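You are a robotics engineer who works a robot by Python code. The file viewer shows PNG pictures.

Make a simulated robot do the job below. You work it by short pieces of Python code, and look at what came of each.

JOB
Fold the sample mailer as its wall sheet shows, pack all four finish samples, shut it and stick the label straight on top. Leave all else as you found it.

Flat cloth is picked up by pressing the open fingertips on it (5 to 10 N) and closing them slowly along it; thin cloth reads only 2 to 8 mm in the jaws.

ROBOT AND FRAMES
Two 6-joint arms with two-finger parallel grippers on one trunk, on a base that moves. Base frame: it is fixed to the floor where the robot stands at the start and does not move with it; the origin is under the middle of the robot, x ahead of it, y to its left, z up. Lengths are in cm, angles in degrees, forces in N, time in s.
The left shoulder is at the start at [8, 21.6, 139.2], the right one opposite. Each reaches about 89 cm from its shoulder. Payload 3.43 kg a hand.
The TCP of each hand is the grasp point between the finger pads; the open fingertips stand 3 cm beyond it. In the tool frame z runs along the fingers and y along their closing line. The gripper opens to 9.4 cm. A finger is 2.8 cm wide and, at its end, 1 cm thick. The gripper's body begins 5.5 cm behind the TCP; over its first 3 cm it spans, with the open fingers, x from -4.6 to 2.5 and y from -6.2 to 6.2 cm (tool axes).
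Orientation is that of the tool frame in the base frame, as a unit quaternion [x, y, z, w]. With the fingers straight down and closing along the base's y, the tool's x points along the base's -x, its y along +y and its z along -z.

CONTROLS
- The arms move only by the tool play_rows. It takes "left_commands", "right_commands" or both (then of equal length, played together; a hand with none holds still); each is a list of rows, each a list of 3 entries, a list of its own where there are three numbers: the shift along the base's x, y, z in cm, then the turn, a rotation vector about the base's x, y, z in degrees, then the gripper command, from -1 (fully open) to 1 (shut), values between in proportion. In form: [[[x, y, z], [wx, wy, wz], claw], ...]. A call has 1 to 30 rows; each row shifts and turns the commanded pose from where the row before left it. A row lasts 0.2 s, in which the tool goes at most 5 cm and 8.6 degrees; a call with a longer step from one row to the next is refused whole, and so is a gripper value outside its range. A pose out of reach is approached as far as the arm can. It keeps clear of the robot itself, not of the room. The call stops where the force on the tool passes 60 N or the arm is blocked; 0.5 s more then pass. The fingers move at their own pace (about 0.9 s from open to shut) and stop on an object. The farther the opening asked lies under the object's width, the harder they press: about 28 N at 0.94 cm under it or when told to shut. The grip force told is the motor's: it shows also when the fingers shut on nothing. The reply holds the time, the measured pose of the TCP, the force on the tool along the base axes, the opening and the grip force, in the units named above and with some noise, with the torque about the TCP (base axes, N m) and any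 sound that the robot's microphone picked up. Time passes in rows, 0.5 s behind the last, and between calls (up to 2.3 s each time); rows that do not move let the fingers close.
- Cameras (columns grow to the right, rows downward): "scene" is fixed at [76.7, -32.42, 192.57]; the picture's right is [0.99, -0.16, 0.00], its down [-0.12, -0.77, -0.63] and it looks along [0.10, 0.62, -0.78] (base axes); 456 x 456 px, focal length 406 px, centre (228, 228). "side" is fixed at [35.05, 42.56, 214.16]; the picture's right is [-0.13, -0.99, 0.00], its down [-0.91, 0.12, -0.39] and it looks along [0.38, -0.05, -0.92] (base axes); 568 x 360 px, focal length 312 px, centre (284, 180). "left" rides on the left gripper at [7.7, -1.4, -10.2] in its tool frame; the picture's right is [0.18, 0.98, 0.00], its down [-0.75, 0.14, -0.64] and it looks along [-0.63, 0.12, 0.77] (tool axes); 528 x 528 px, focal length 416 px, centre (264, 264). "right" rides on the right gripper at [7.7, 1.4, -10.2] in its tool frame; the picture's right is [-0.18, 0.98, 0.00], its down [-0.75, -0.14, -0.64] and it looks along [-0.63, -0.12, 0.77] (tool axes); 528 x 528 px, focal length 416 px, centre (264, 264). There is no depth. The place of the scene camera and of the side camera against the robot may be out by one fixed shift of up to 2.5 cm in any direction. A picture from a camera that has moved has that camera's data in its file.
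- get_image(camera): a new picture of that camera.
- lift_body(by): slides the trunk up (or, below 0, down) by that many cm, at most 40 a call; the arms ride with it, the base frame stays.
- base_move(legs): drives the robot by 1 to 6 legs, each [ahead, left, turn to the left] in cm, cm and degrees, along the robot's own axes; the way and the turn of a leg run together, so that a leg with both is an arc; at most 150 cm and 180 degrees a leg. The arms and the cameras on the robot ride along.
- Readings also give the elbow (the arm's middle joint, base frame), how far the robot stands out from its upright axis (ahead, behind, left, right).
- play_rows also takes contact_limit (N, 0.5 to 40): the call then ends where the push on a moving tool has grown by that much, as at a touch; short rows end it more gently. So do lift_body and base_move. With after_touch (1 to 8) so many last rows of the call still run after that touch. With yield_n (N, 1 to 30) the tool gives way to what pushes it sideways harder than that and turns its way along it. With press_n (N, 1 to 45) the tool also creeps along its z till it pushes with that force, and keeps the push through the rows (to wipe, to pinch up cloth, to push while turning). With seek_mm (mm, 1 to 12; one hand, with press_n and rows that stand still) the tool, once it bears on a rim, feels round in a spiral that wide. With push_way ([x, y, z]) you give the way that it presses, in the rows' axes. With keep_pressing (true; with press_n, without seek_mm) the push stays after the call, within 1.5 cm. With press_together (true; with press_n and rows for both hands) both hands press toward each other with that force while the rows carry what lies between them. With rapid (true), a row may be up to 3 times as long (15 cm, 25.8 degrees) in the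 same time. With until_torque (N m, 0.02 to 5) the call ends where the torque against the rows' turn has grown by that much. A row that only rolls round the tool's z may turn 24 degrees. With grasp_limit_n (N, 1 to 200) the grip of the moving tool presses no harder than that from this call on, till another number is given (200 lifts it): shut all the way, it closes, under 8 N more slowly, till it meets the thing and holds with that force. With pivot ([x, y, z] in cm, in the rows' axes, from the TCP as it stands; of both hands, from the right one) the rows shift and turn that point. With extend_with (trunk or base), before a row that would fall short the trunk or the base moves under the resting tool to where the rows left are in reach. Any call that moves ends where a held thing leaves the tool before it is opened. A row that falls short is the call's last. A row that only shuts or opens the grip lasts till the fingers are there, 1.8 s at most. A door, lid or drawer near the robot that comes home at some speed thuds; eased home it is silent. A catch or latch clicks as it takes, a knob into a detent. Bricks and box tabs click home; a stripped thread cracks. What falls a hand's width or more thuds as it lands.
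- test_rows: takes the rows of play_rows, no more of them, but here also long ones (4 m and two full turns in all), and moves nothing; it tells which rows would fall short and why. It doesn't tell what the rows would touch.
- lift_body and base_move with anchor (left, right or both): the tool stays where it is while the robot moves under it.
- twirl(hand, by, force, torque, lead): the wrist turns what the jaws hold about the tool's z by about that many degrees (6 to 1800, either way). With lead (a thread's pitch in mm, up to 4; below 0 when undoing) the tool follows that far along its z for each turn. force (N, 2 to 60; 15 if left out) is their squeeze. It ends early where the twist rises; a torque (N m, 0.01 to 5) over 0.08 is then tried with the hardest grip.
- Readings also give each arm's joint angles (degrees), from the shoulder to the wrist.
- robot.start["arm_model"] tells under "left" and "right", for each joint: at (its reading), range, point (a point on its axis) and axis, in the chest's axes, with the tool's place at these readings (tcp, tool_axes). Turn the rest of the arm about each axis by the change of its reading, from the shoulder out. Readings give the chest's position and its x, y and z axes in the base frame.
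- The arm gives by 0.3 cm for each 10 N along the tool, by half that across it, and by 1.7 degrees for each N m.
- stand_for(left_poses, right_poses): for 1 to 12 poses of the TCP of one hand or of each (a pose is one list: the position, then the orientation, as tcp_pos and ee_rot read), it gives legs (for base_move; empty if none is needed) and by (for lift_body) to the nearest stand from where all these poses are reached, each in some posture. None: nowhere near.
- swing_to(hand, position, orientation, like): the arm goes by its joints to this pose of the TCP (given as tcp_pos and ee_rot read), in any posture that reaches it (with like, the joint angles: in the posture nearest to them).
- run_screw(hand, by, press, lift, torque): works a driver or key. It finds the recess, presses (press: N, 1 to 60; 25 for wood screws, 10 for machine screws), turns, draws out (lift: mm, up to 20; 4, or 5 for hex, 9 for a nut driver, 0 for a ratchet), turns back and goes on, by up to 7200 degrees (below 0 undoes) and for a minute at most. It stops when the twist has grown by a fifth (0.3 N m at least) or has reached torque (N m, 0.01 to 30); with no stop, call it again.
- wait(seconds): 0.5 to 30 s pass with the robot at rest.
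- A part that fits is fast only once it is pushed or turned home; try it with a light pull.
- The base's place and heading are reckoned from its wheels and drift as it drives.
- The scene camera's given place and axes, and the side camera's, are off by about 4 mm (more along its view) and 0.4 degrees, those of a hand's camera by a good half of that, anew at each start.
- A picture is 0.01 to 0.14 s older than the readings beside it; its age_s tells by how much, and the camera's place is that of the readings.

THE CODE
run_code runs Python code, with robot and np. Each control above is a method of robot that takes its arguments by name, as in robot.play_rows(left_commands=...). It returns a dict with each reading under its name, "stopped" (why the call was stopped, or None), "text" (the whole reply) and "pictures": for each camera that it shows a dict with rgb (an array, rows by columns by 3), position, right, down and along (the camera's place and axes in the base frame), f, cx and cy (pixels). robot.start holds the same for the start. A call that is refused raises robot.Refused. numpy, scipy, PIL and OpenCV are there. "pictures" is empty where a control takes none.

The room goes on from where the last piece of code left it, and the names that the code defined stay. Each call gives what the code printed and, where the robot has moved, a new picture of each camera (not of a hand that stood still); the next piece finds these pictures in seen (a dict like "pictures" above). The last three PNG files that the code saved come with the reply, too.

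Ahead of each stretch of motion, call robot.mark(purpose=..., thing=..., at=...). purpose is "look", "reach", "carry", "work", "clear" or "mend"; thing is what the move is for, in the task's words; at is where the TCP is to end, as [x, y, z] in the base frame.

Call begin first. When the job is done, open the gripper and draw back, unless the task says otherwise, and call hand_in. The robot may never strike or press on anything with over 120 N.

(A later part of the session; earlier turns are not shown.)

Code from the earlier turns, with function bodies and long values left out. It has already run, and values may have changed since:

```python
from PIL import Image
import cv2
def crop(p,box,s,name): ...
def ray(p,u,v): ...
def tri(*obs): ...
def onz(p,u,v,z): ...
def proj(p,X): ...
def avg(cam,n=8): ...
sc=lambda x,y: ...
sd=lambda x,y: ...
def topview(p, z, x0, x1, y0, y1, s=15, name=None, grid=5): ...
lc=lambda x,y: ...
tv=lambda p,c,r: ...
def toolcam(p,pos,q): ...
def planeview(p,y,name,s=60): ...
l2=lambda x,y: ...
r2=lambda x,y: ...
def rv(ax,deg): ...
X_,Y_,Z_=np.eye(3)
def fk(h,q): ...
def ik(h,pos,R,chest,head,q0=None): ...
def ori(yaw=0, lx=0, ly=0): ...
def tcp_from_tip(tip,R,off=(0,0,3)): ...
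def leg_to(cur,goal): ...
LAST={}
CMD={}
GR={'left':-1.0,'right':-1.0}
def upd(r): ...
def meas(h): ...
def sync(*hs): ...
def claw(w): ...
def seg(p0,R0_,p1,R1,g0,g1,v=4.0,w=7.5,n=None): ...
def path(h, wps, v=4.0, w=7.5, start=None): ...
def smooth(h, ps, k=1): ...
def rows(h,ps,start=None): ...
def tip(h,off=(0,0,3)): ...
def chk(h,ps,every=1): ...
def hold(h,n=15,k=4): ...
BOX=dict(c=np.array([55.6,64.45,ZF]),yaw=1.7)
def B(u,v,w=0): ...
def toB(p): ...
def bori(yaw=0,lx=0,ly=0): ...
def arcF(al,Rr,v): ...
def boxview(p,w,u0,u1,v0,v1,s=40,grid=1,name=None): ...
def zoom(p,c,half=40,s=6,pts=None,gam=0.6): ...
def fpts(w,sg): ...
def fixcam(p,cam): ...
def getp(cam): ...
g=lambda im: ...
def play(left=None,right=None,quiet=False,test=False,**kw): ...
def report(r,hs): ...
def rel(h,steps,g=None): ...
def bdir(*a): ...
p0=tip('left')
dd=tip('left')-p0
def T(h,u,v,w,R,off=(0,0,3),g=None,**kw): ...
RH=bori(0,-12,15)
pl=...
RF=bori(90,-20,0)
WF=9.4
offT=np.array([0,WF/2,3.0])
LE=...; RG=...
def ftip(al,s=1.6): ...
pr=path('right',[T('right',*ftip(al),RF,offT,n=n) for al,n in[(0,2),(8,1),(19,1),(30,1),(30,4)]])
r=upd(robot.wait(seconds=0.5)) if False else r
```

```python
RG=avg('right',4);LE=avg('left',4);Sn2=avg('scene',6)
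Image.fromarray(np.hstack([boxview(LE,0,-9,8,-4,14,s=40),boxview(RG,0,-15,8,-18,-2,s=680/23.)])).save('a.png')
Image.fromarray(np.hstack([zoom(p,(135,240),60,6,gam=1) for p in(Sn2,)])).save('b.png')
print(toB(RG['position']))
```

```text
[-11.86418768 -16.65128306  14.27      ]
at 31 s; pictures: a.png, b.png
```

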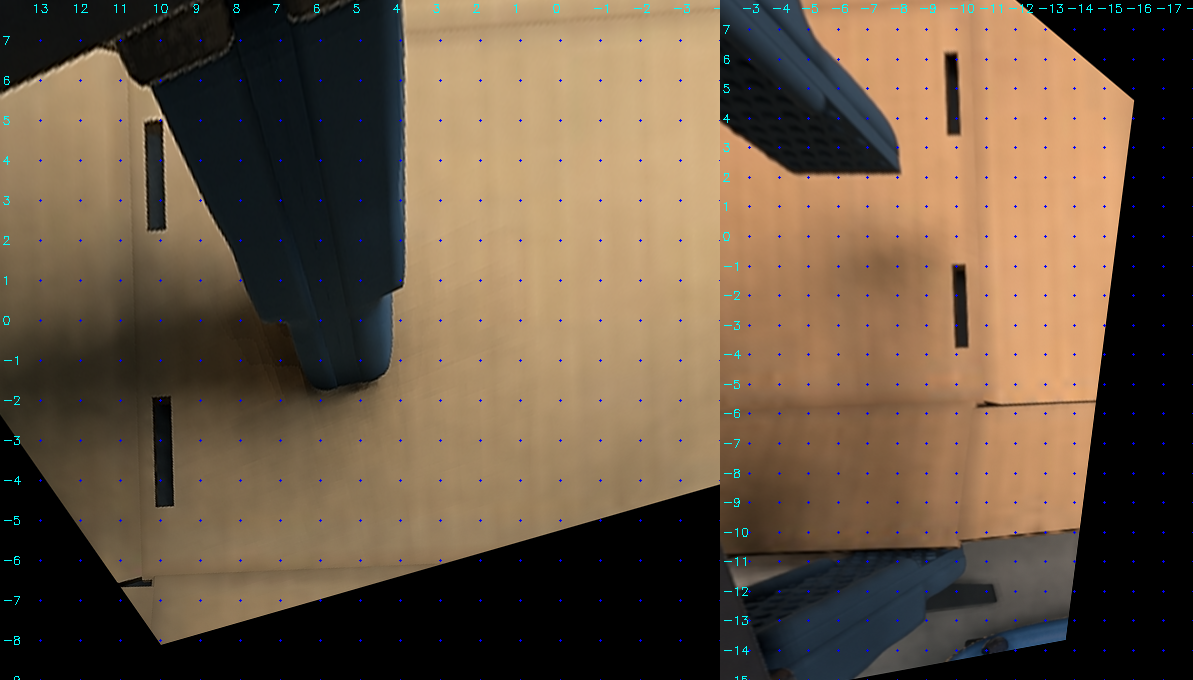

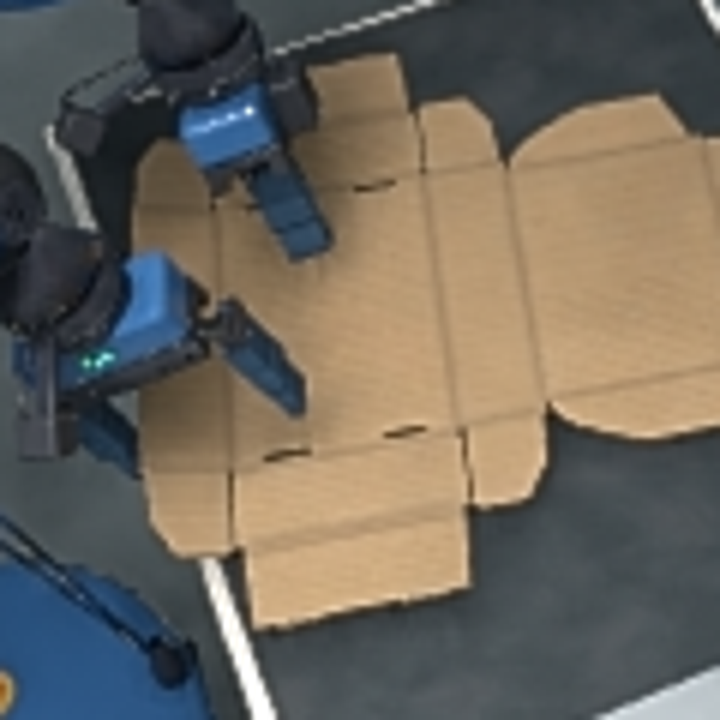

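```python
BOX['c']=B(0.4,-0.05);BOX['yaw']+=2.0
r=hold('left',35,3)
RF=bori(90,-20,0);RF2=bori(90,-8,0)
def wallpt(al,Rr,t=0.2):  # point on the outer face of the front wall
    a=np.radians(al);return (-6.55-Rr*np.cos(a)-t*np.sin(a),-0.05+Rr*np.sin(a)-t*np.cos(a))
wp=[]
for al,v,s in[(36,-8.5,1.5),(46,-7.5,1.4),(57,-6.6,1.3)]:
    u,_,w=ftip(al,s);wp.append(T('right',u,v,w,RF,offT,n=1))
for al in(68,79,90,99,107,114):
    u,w=wallpt(al,4.0);wp.append(T('right',u,-6,w,RF,offT,n=1))
wp.append(T('right',u,-6,w,RF,offT,n=3))
pr=path('right',wp)
if play(right=pr,test=True):
    robot.mark(purpose='work',thing='fold the front wall up',at=[float(a) for a in pr[-1][0]])
    r=play(right=pr);print(toB(tip('right',offT)).round(2),r['left_force'])
    RG=avg('right',3)
    r=play(right=path('right',[T('right',-8.8,-8,4.0,RF,offT,n=3)]));print(toB(tip('right',offT)).round(2),r['left_force'])
    Image.fromarray(RG['rgb'].astype(np.uint8)).save('a.png')
```

```text
left tcp [52.02 72.37 77.01] tipB [-0.69  5.37  0.29] err [ 0.41 -0.16  0.5 ] 0.7deg F [-2.3, -2.4, 33.5] T [-0.26, 0.28, 0.03] w 0.0 gf 22.1 q [-14, -5, 0, 90, 15, -72, 2]
    clock: 31.5
right tcp [52.56 59.93 81.99] tipB [-0.9  -6.25  5.26] err [-0.15 -0.28 -0.02] 0.7deg F [-5.2, -1.1, 3.2] T [-0.07, 0.29, 0.06] w 9.39 gf 0.0 q [-36, -8, 0, 102, -14, -80, -44]
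    clock: 34.0
[-5.33 -6.25  3.7 ] [-0.5, -1.6, 34.2]
right tcp [49.35 57.82 82.37] tipB [-4.26 -8.06  5.65] err [ 0.13 -0.06  0.04] 0.4deg F [-0.8, -0.3, 0.3] T [-0.02, 0.02, 0.05] w 9.39 gf 0.1 q [-39, -14, 0, 108, -14, -80, -41]
    clock: 35.6
[-8.69 -8.05  4.05] [-0.6, -2.1, 34.9]
at 36 s; pictures: scene, right, side, a.png
```

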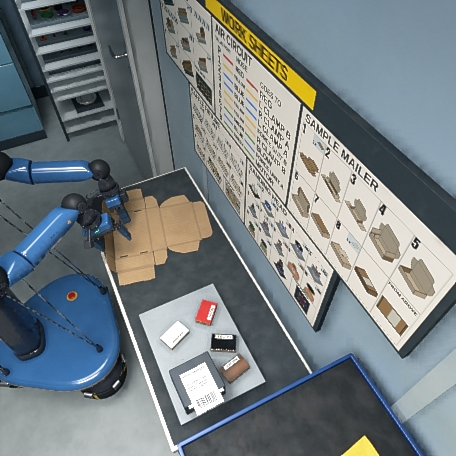

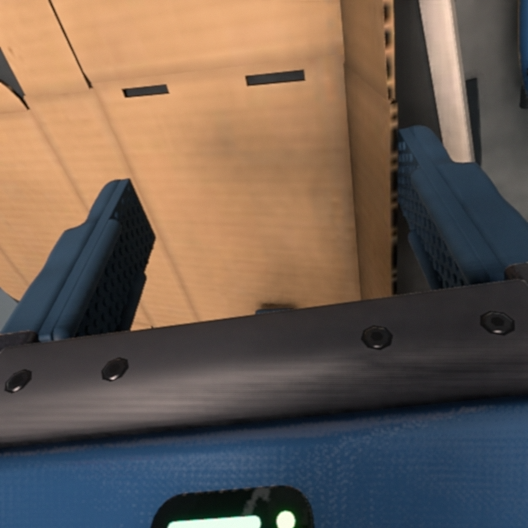

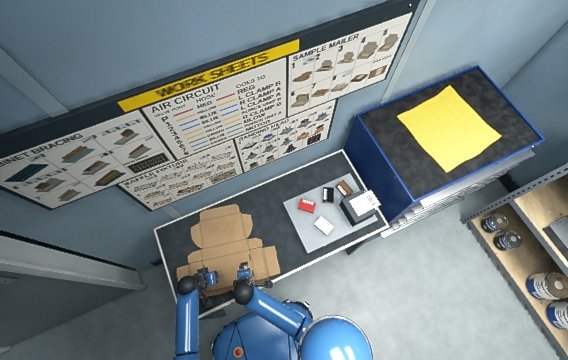

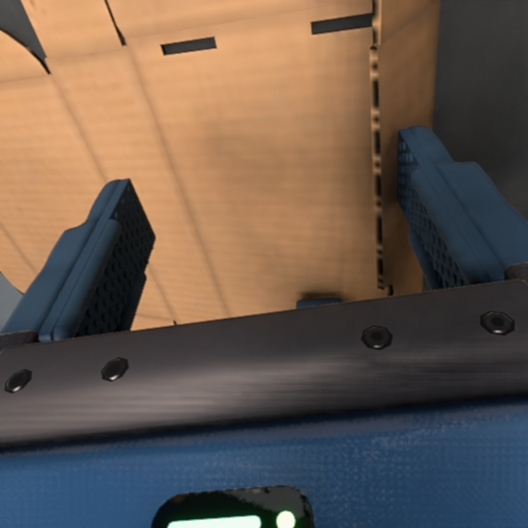

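```python
ANG=dict(F=65,K=0,FR=0,FL=0,KR=0,KL=0,SR=0,SL=0,TR=0,TL=0,IR=0,IL=0,LID=0,DR=0,DL=0,TU=0)
def child(fr,org,out,al):
    # fr=(o,ex,ey,n): ex along the hinge, ey outward, n the inner face's normal
    o,ex,ey,n=fr;o2=o+org[0]*ex+org[1]*ey;d=out[0]*ex+out[1]*ey
    a=np.radians(al);ey2=np.cos(a)*d+np.sin(a)*n;n2=-np.sin(a)*d+np.cos(a)*n
    return o2,ey2,n2
def model(A=None):
    A={**ANG,**(A or{})};M={}
    fl=(np.zeros(3),Y_,X_,Z_)   # a = v, b = u
    M['floor']=(fl,[(-10.75,-6.55),(10.75,-6.55),(10.75,6.55),(-10.75,6.55)])
    for sv in(1,-1):
        for su in(1,-1): M['slot%d%d'%(sv,su)]=(fl,[(sv*a,su*b) for a,b in[(9.93,2.1),(10.38,2.1),(10.38,4.8),(9.93,4.8)]])
    for nm,su in(('F',-1),('K',1)):
        o,e,n=child(fl,(0,su*6.55),(0,su),A[nm]);fr=(o,Y_,e,n);M[nm]=(fr,[(-10.5,0),(10.5,0),(10.5,5.15),(-10.5,5.15)])
        for s,sv in(('R',-1),('L',1)):
            o2,e2,n2=child(fr,(sv*10.5,0),(sv,0),A[nm+s]);M[nm+s]=((o2,e,e2,n2),[(.28,0),(.28,5.6),(.75,6.1),(3.65,6.1),(4.72,3.7),(4.92,0)])
    fr=M['K'][0];o,e,n=child(fr,(0,5.15),(0,1),A['LID']);lf=(o,Y_,e,n);M['LID']=(lf,[(-9.65,0),(9.65,0),(9.65,12.8),(-9.65,12.8)])
    for s,sv in(('R',-1),('L',1)):
        o2,e2,n2=child(lf,(sv*9.6,0),(sv,0),A['D'+s]);M['D'+s]=((o2,e,e2,n2),[(.3,0),(.6,1),(1.6,2.1),(3.3,3.2),(5.7,4.3),(10.7,4.3),(12.1,0)])
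    o2,e2,n2=child(lf,(0,12.8),(0,1),A['TU']);M['TU']=((o2,Y_,e2,n2),[(-9.25,0),(9.25,0),(9.25,2.8),(8.7,4.1),(7.4,4.65),(-7.4,4.65),(-8.7,4.1),(-9.25,2.8)])
    for s,sv in(('R',-1),('L',1)):
        o,e,n=child(fl,(sv*10.75,0),(sv,0),A['S'+s]);f1=(o,X_,e,n);M['S'+s]=(f1,[(-6.55,0),(6.55,0),(6.55,5.35),(-6.55,5.35)])
        o,e,n=child(f1,(0,5.35),(0,1),A['T'+s]);f2=(o,X_,e,n);M['T'+s]=(f2,[(-6.3,0),(6.3,0),(6.3,.6),(-6.3,.6)])
        o,e,n=child(f2,(0,.6),(0,1),A['I'+s]);M['I'+s]=((o,X_,e,n),[(-6.3,0),(6.3,0),(6.3,5.1),(4.6,5.1),(4.5,5.4),(2.4,5.4),(2.3,5.1),(-2.3,5.1),(-2.4,5.4),(-4.5,5.4),(-4.6,5.1),(-6.3,5.1)])
    return M
def mp(name,a,b,c=0,A=None):
    o,ex,ey,n=model(A)[name][0];return o+a*ex+b*ey+c*n
def overlay(p,A=None,s=2,box=None,gam=0.8,col=(0,255,0)):
    im=Image.fromarray((255*(np.asarray(p['rgb'],float).clip(0,255)/255)**gam).astype(np.uint8))
    u0,v0=(box[0],box[1]) if box else (0,0)
    if box: im=im.crop(box)
    im=np.array(im.resize((im.width*s,im.height*s),Image.BICUBIC))
    if A is False: return im
    for k,((o,ex,ey,n),poly) in model(A).items():
        P=np.array([B(*(o+a*ex+b*ey)) for a,b in poly])
        for i in range(len(P)):
            Q=P[i]+np.linspace(0,1,12)[:,None]*(P[(i+1)%len(P)]-P[i]);Q=Q[(Q-p['position'])@p['along']>2]
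            if len(Q)>1:
                uv=(proj(p,Q)-[u0,v0])*s;cv2.polylines(im,[np.round(uv.clip(-3e4,3e4)).astype(np.int32)],False,col,1,cv2.LINE_AA)
    return im
def save(name,*ims):
    h=max(i.shape[0] for i in ims);Image.fromarray(np.hstack([np.pad(i,((0,h-i.shape[0]),(0,0),(0,0))) for i in ims])).save(name)
RG2=avg('right',4);LE=avg('left',4)
save('a.png',overlay(RG2,dict(F=68)));save('b.png',overlay(RG,dict(F=108)));save('c.png',overlay(LE,dict(F=68)))
```

```text
at 36 s; pictures: a.png, b.png, c.png
```

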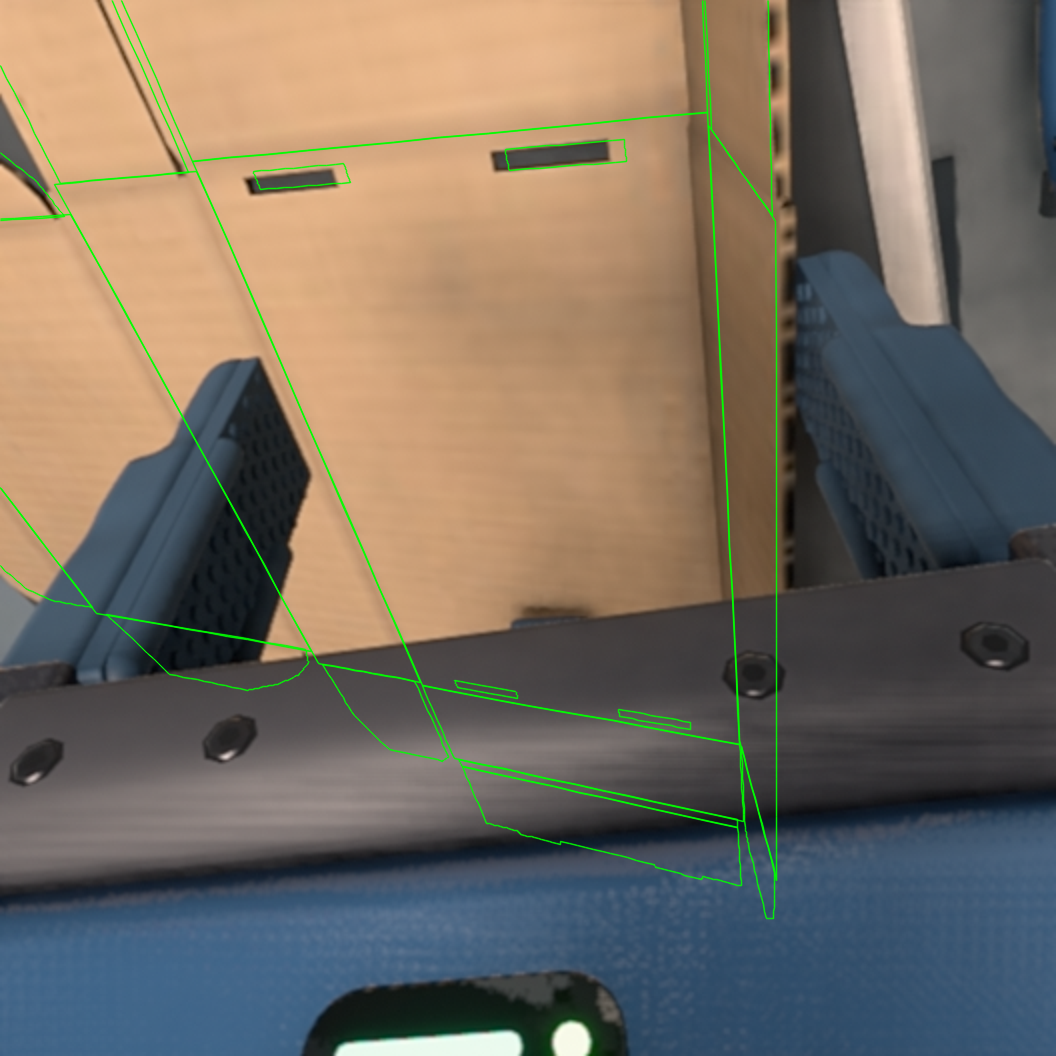

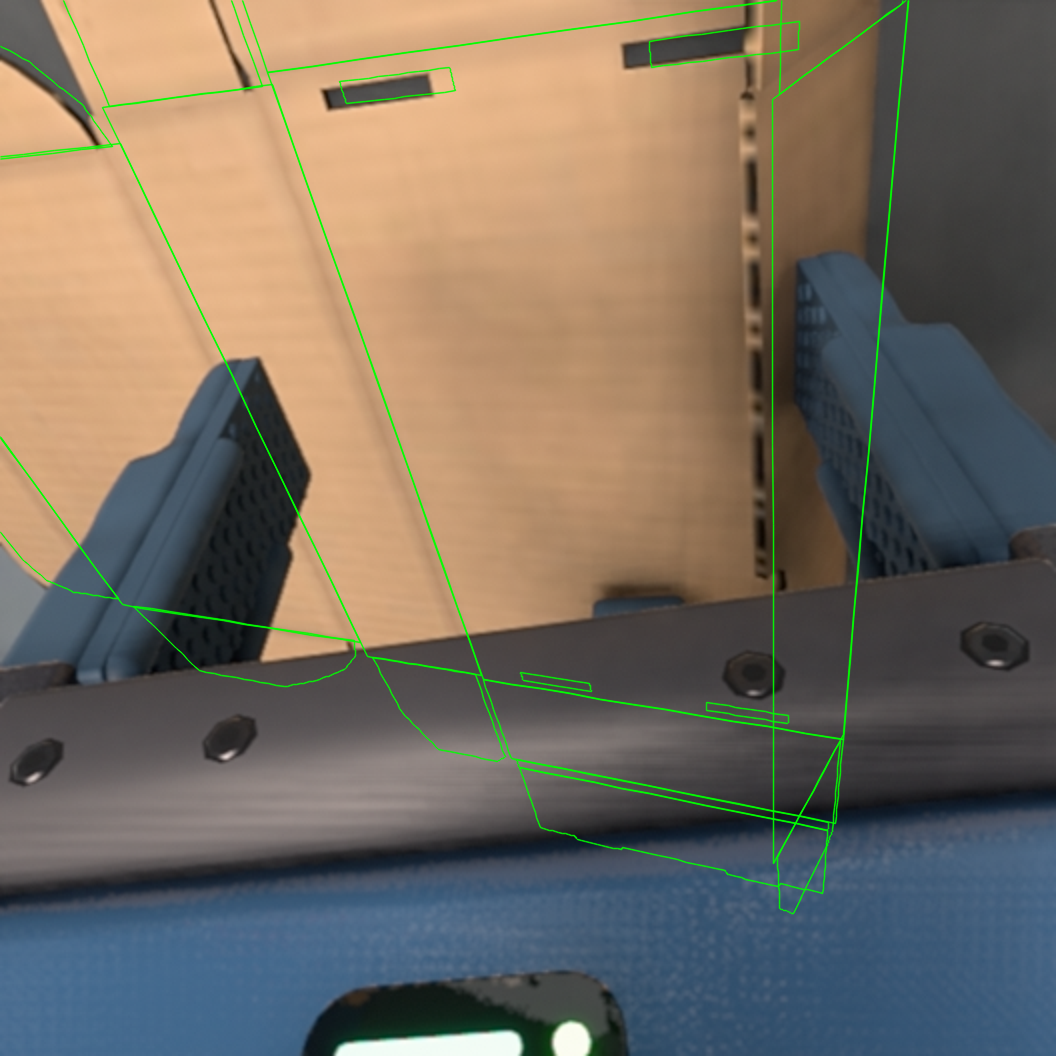

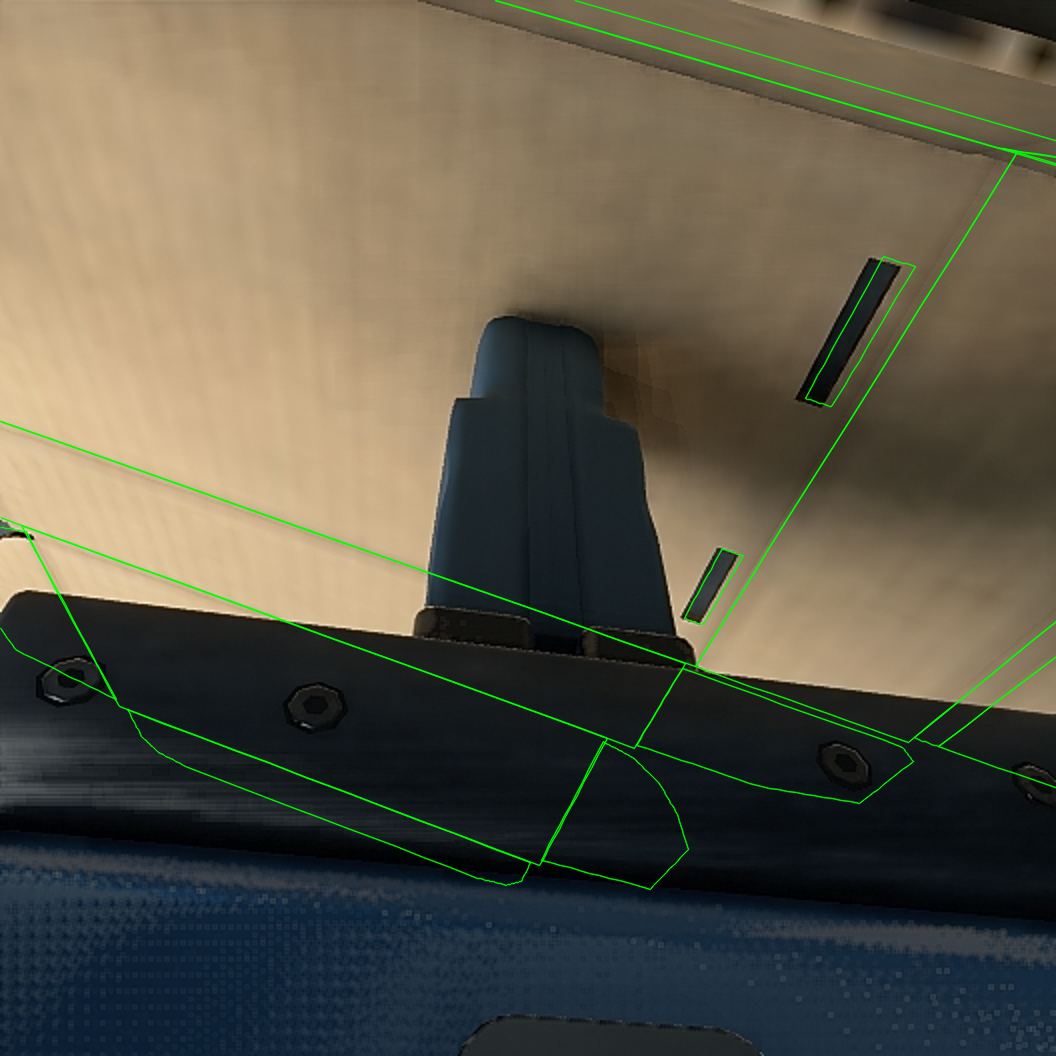

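```python
def slotpos(p,sv,su,show=None):
    s=30;u0,u1=su*3.45-2.8,su*3.45+2.8;v0,v1=sv*10.15-1.5,sv*10.15+1.5
    W=int((v1-v0)*s);Hh=int((u1-u0)*s)
    vv,uu=np.meshgrid(v0+(np.arange(W)+.5)/s,u0+(np.arange(Hh)+.5)/s)
    X=BOX['c']+np.stack([uu,vv,0*uu],-1)@rv(Z_,BOX['yaw']).T;uv=proj(p,X).astype(np.float32)
    im=cv2.remap(np.asarray(p['rgb'],np.float32)[...,0],uv[...,0]-.5,uv[...,1]-.5,cv2.INTER_LINEAR)
    m=(im<0.62*cv2.medianBlur(im.clip(0,255).astype(np.uint8),41)).astype(np.uint8)
    n,lab,stt,cen=cv2.connectedComponentsWithStats(m)
    for i in range(1,n):
        if 2.4*s<stt[i,3]<3.0*s and 0.25*s<stt[i,2]<0.85*s: return np.array([uu[lab==i].mean(),vv[lab==i].mean()])
def fitbox(*ps,apply=True):
    a=[];b=[]
    for p in ps:
        for sv in(1,-1):
            for su in(1,-1):
                q=slotpos(p,sv,su)
                if q is not None: a.append([su*3.45,sv*10.15]);b.append(q)
    a=np.array(a);b=np.array(b)
    if len(a)<2: print('too few slots',a,b);return
    am,bm=a.mean(0),b.mean(0);A_,B_=a-am,b-bm
    th=np.degrees(np.arctan2((A_[:,0]*B_[:,1]-A_[:,1]*B_[:,0]).sum(),(A_*B_).sum()));R2=rv(Z_,th)[:2,:2];t=bm-R2@am
    print('slots',len(a),'shift',t.round(2),'turn %.2f'%th,'res',np.abs(a@R2.T+t-b).max().round(2))
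    if apply: BOX['c']=B(*t);BOX['yaw']+=th;print(BOX)
fitbox(RG2,LE)
RH=bori(0,-8,15)
pl=path('left',[(CMD['left'][0]+[0.5,0,1.4],None,1,dict(n=1)),T('left',2.2,5.0,1.1,RH,n=2),T('left',2.2,5.0,0.45,RH,n=1)])
robot.mark(purpose='reach',thing='mailer bottom, to hold it down',at=[float(a) for a in pl[-1][0]])
r=play(pl);r=hold('left',32,4)
RF=bori(90,-20,0)
wp=[]
for al in(78,92,105,116,126,134,140):
    u,w=wallpt(al,4.1);wp.append(T('right',u,-6,w,RF,offT,n=1))
wp.append(T('right',u,-6,w,RF,offT,n=4))
pr=path('right',wp)
if play(right=pr,test=True):
    robot.mark(purpose='work',thing='over-bend the front wall',at=[float(a) for a in pr[-1][0]])
    r=play(right=pr);print(toB(tip('right',offT)).round(2),r['left_force'])
    RG=avg('right',3)
    RF2=bori(90,-6,0)
    r=play(right=path('right',[T('right',-5.3,-6,3.8,RF,offT,n=2),T('right',-8.2,-6,3.2,RF2,offT,n=3)]));print(toB(tip('right',offT)).round(2),r['left_force'])
    RG2=avg('right',3);LE=avg('left',3);fitbox(RG2,LE)
    save('a.png',overlay(RG,dict(F=136)));save('b.png',overlay(RG2,dict(F=90)))
```

```text
slots 4 shift [ 0.21 -0.02] turn 0.85 res 0.09
{'c': array([54.08763044, 66.33843968, 73.9       ]), 'yaw': np.float64(6.053666530002365)}
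left tcp [55.09 72.29 77.  ] tipB [2.01 5.06 0.22] err [-0.16  0.03 -0.22] 0.7deg F [-10.1, 2.1, 21.2] T [0.0, 0.47, -0.04] w 0.0 gf 21.8 q [-15, 2, 0, 83, 14, -76, 5]
    clock: 36.8
left tcp [55.11 72.29 76.97] tipB [2.02 5.05 0.19] err [-0.14  0.03  0.47] 0.8deg F [-12.4, 3.4, 31.6] T [-0.06, 0.69, -0.1] w 0.0 gf 22.2 q [-15, 2, 0, 82, 14, -76, 5]
    clock: 37.8
right tcp [54.61 60.37 81.14] tipB [ 0.88 -5.97  4.41] err [0.04 0.01 0.07] 0.8deg F [-5.0, -1.1, 1.4] T [0.02, 0.29, -0.06] w 9.39 gf 0.0 q [-33, -6, 0, 98, -13, -78, -47]
    clock: 40.1
[-3.55 -5.96  2.85] [-11.6, 2.6, 31.6]
right tcp [51.07 59.8  80.57] tipB [-3.37 -6.19  3.69] err [ 0.17 -0.17 -0.  ] 0.2deg F [0.6, 0.3, 0.1] T [0.03, -0.01, 0.02] w 9.39 gf 0.1 q [-32, -4, 0, 98, -4, -89, -49]
    clock: 42.2
[-8.05 -6.17  3.19] [-12.5, 2.6, 32.7]
too few slots [[ -3.45 -10.15]] [[ -1.88333333 -10.4       ]]
at 42 s; pictures: scene, right, left, side, a.png, b.png
```

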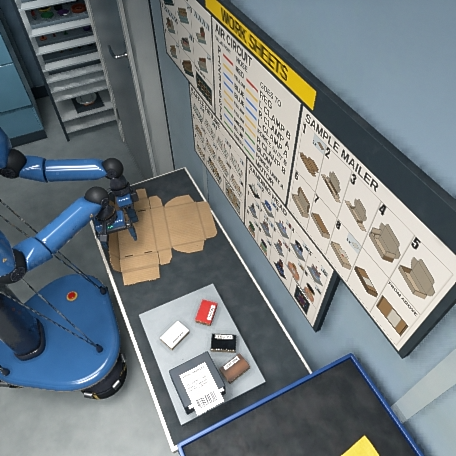

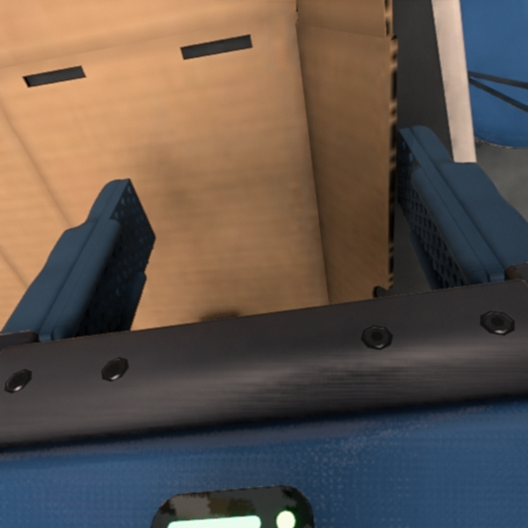

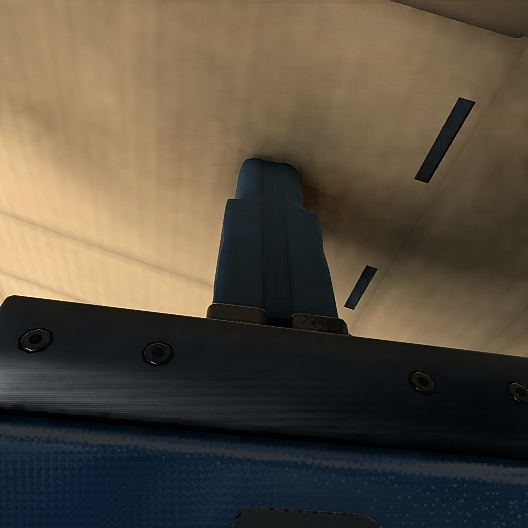

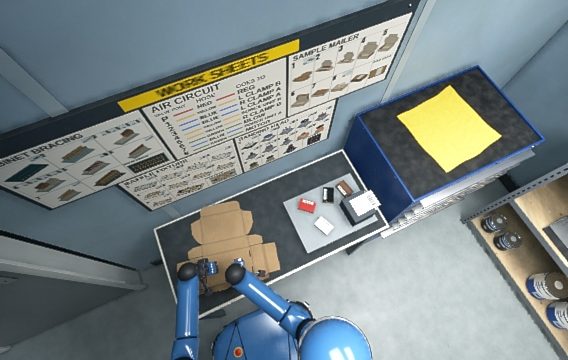

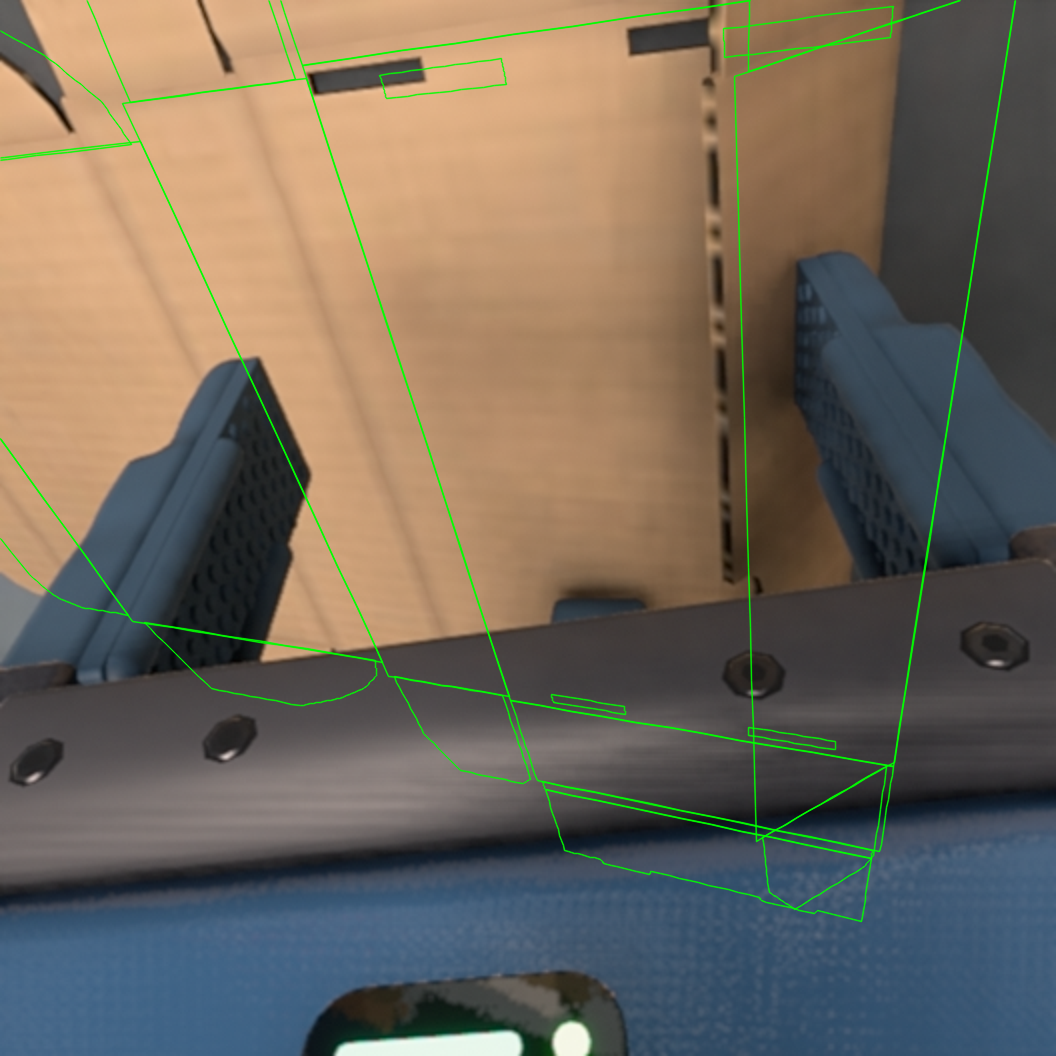

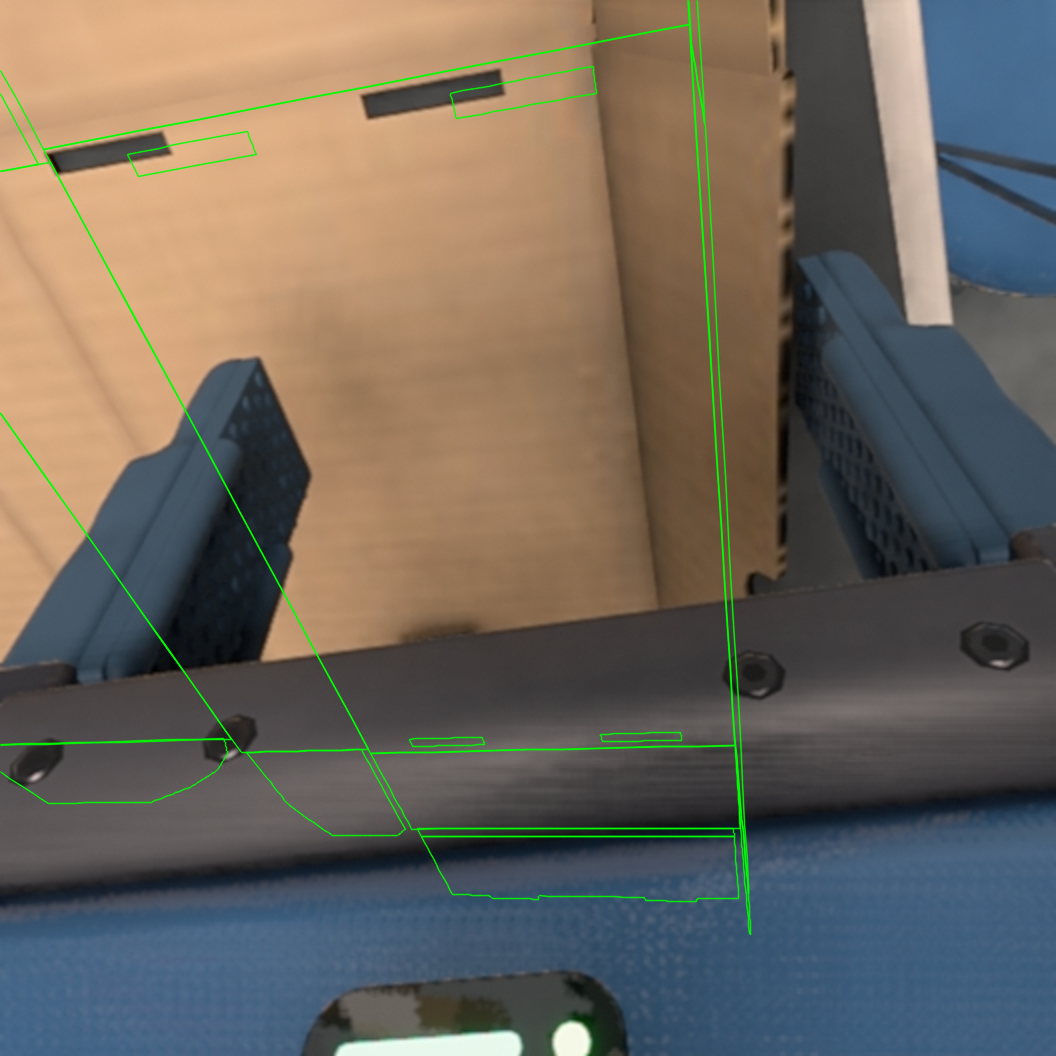

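```python
def cmd_from_force(h):
    p,R=meas(h);z=R[:,2];F=np.array(LAST[h+'_force']);return p-(0.015*F+0.015*z*(z@F))
def hold(h,n=15,k=4):
    ps=[(CMD[h][0],CMD[h][1],GR[h])]*k
    r=play(**{h:ps},press_n=n,keep_pressing=True,push_way=[0,0,-1])
    c=CMD[h][0].copy();c[2]=cmd_from_force(h)[2];CMD[h]=(c,CMD[h][1]);return r
BOX['c']=B(1.6,-0.2);fitbox(RG2,LE)
CMD['left']=(cmd_from_force('left'),CMD['left'][1]);print(toB(tip('left')))
save('c.png',overlay(RG2,dict(F=62),s=1),overlay(RG,dict(F=112),s=1))
RF=bori(90,-20,0)
wp=[]
for al in(72,88,102,114,125,134,140):
    u,w=wallpt(al,4.1);wp.append(T('right',u,-6,w,RF,offT,**({} if al==72 else dict(n=1))))
wp.append(T('right',u,-6,w,RF,offT,n=4))
pr=path('right',wp)
if play(right=pr,test=True):
    robot.mark(purpose='mend',thing='over-bend the front wall',at=[float(a) for a in pr[-1][0]])
    r=play(right=pr);print(toB(tip('right',offT)).round(2),r['left_force'])
    RG=avg('right',3)
    RF2=bori(90,-6,0)
    r=play(right=path('right',[T('right',-5.3,-6,3.8,RF,offT,n=2),T('right',-8.4,-6,3.2,RF2,offT,n=3)]));print(toB(tip('right',offT)).round(2),r['left_force'])
    RG2=avg('right',3);LE=avg('left',3);fitbox(RG2,LE)
    save('a.png',overlay(RG,dict(F=136)));save('b.png',overlay(RG2,dict(F=85)))
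```

```text
slots 4 shift [ 0.19 -0.11] turn -0.34 res 0.05
{'c': array([55.89960341, 66.21614923, 73.9       ]), 'yaw': np.float64(5.7184064993609125)}
[0.13090316 5.37574646 0.20377484]
right tcp [56.31 60.17 81.09] tipB [ 0.8  -6.06  4.36] err [-0.04 -0.06  0.02] 0.6deg F [-7.8, -1.4, 2.6] T [-0.06, 0.44, -0.02] w 9.39 gf 0.3 q [-31, -4, 0, 96, -12, -78, -49]
    clock: 44.7
[-3.63 -6.07  2.8 ] [-9.6, 2.0, 31.1]
right tcp [52.52 59.73 80.42] tipB [-3.7  -6.11  3.54] err [ 0.04 -0.11 -0.15] 0.1deg F [-0.5, -0.6, -0.2] T [-0.01, 0.03, -0.01] w 9.39 gf 0.2 q [-30, -3, 0, 96, -4, -88, -51]
    clock: 46.1
[-8.37 -6.11  3.05] [-11.7, 3.0, 32.4]
slots 4 shift [-0.   -0.03] turn -0.09 res 0.05
{'c': array([55.90132406, 66.18538573, 73.9       ]), 'yaw': np.float64(5.626377902310405)}
at 46 s; pictures: scene, right, side, c.png, a.png, b.png
```

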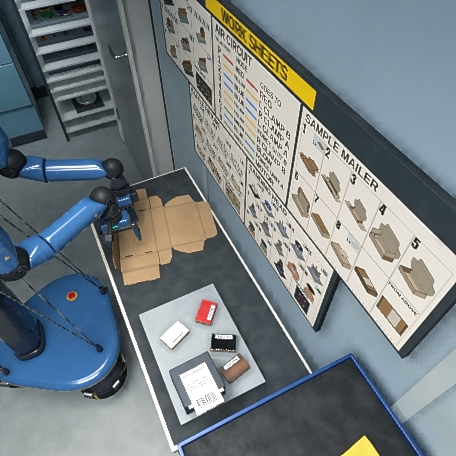

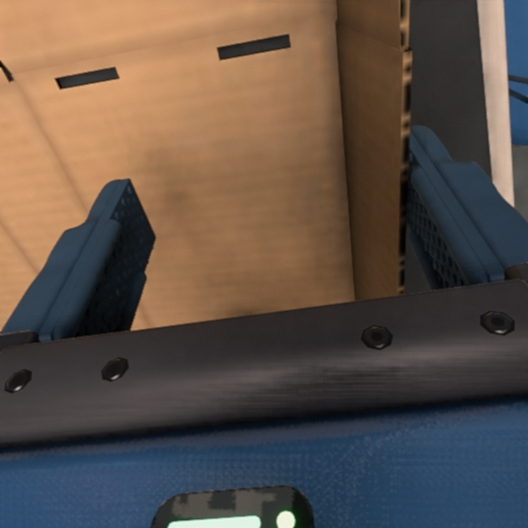

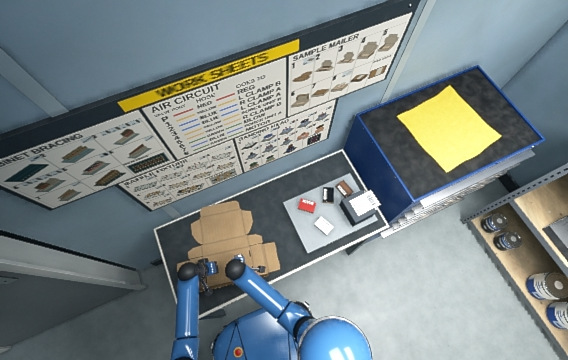

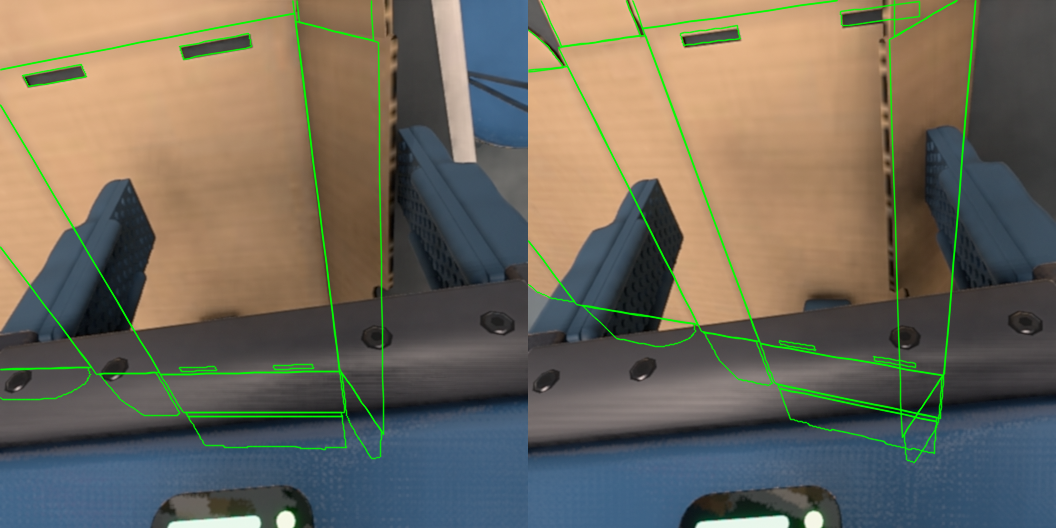

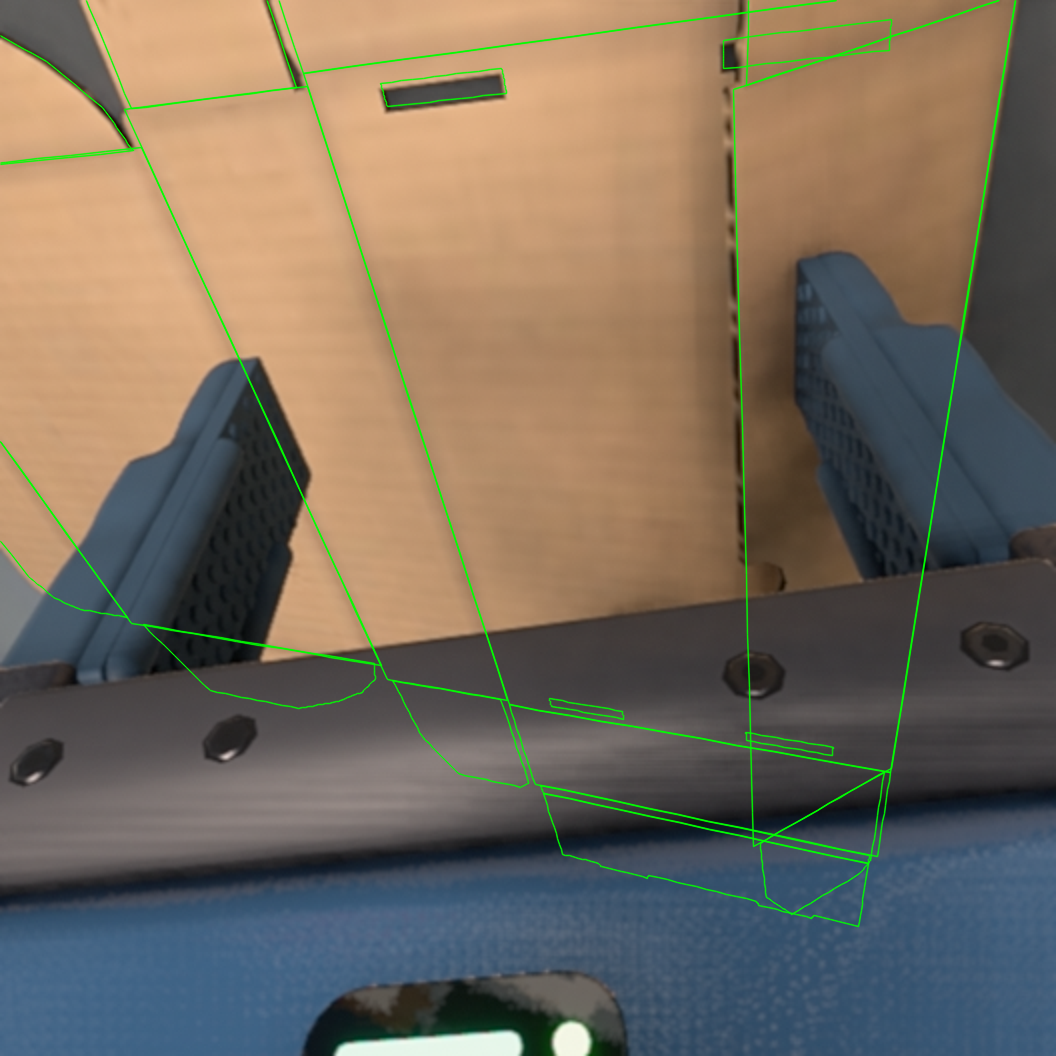

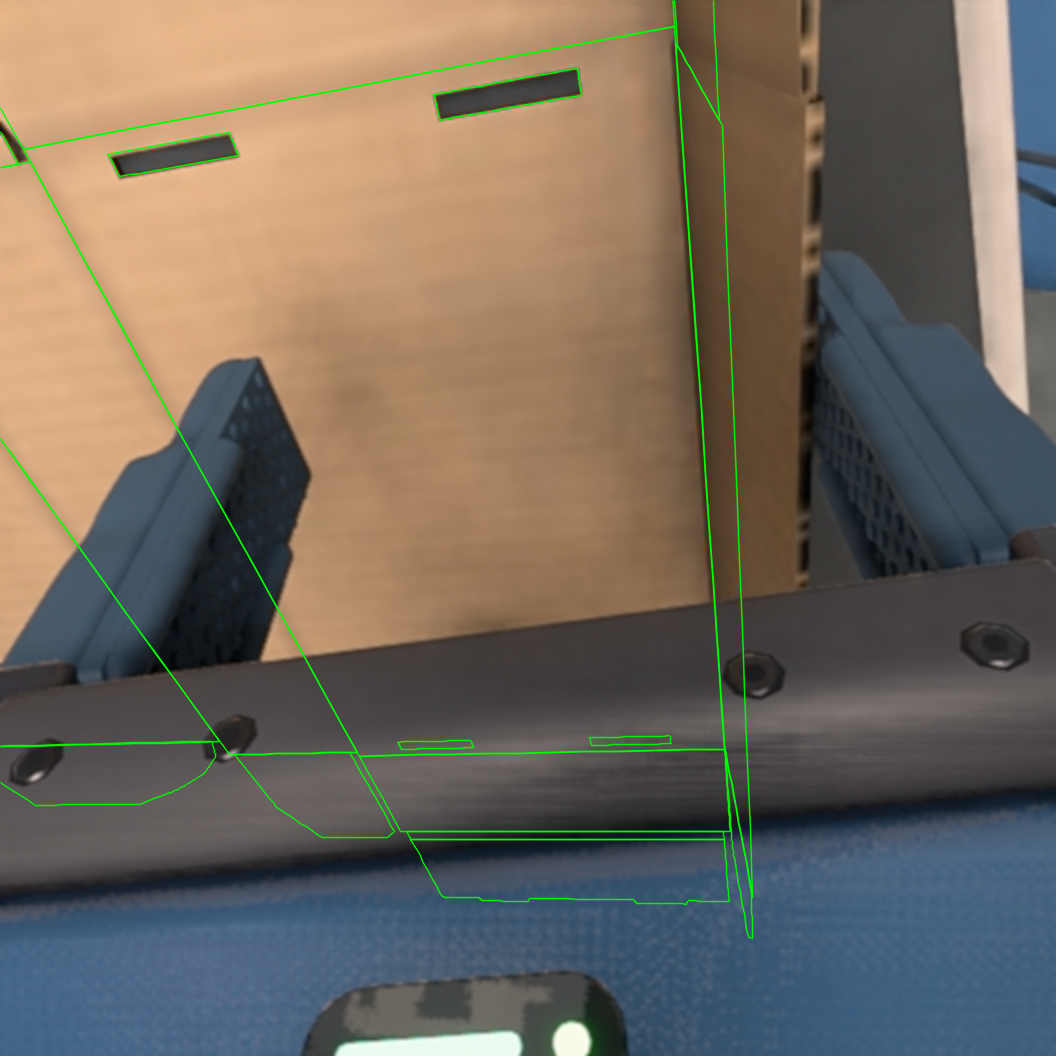

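```python
RF=bori(90,-12,0)
wp=[]
for al in(82,102,120,134,146,155,161):
    u,w=wallpt(al,4.15,0.25);wp.append(T('right',u,-6,w,RF,offT,**({} if al==82 else dict(n=1))))
wp.append(T('right',u,-6,w,RF,offT,n=3))
pr=path('right',wp)
if play(right=pr,test=True):
    robot.mark(purpose='work',thing='over-bend the front wall',at=[float(a) for a in pr[-1][0]])
    r=play(right=pr);print(toB(tip('right',offT)).round(2),r['left_force'])
    RG=avg('right',3)
    wp=[T('right',wallpt(al,Rr,.25)[0],v,wallpt(al,Rr,.25)[1],RF,offT,n=1) for al,Rr,v in((145,4.3,-6),(125,4.4,-6),(103,4.6,-6),(85,5.2,-6.5))]+[T('right',-7.3,-8,7.0,RF,offT,n=2)]
    pr=path('right',wp);robot.mark(purpose='clear',thing='front wall',at=[float(a) for a in pr[-1][0]])
    r=play(right=pr)
    RG2=avg('right',3);LE=avg('left',3);fitbox(RG2,LE)
    save('a.png',overlay(RG,dict(F=158)));save('b.png',overlay(RG2,dict(F=88)))
```

```text
right tcp [57.64 60.24 79.87] tipB [ 1.66 -6.08  3.01] err [-0.11 -0.1   0.52] 2.1deg F [-10.5, -2.2, 15.4] T [-0.16, 1.06, -0.02] w 9.39 gf 0.0 q [-26, 2, 0, 89, -6, -83, -55]
    clock: 48.3
[-2.97 -6.09  2.21] [-9.2, 2.2, 31.9]
right tcp [53.48 57.61 84.8 ] tipB [-2.63 -8.29  7.97] err [ 0.1  -0.29 -0.01] 0.2deg F [0.1, 0.9, -1.0] T [0.01, 0.01, 0.02] w 9.39 gf 0.1 q [-28, -7, 0, 107, -7, -91, -53]
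    clock: 51.7
slots 4 shift [-0.06 -0.01] turn 0.69 res 0.1
{'c': array([55.84547409, 66.16603886, 73.9       ]), 'yaw': np.float64(6.314552908437028)}
at 52 s; pictures: scene, right, side, a.png, b.png
```

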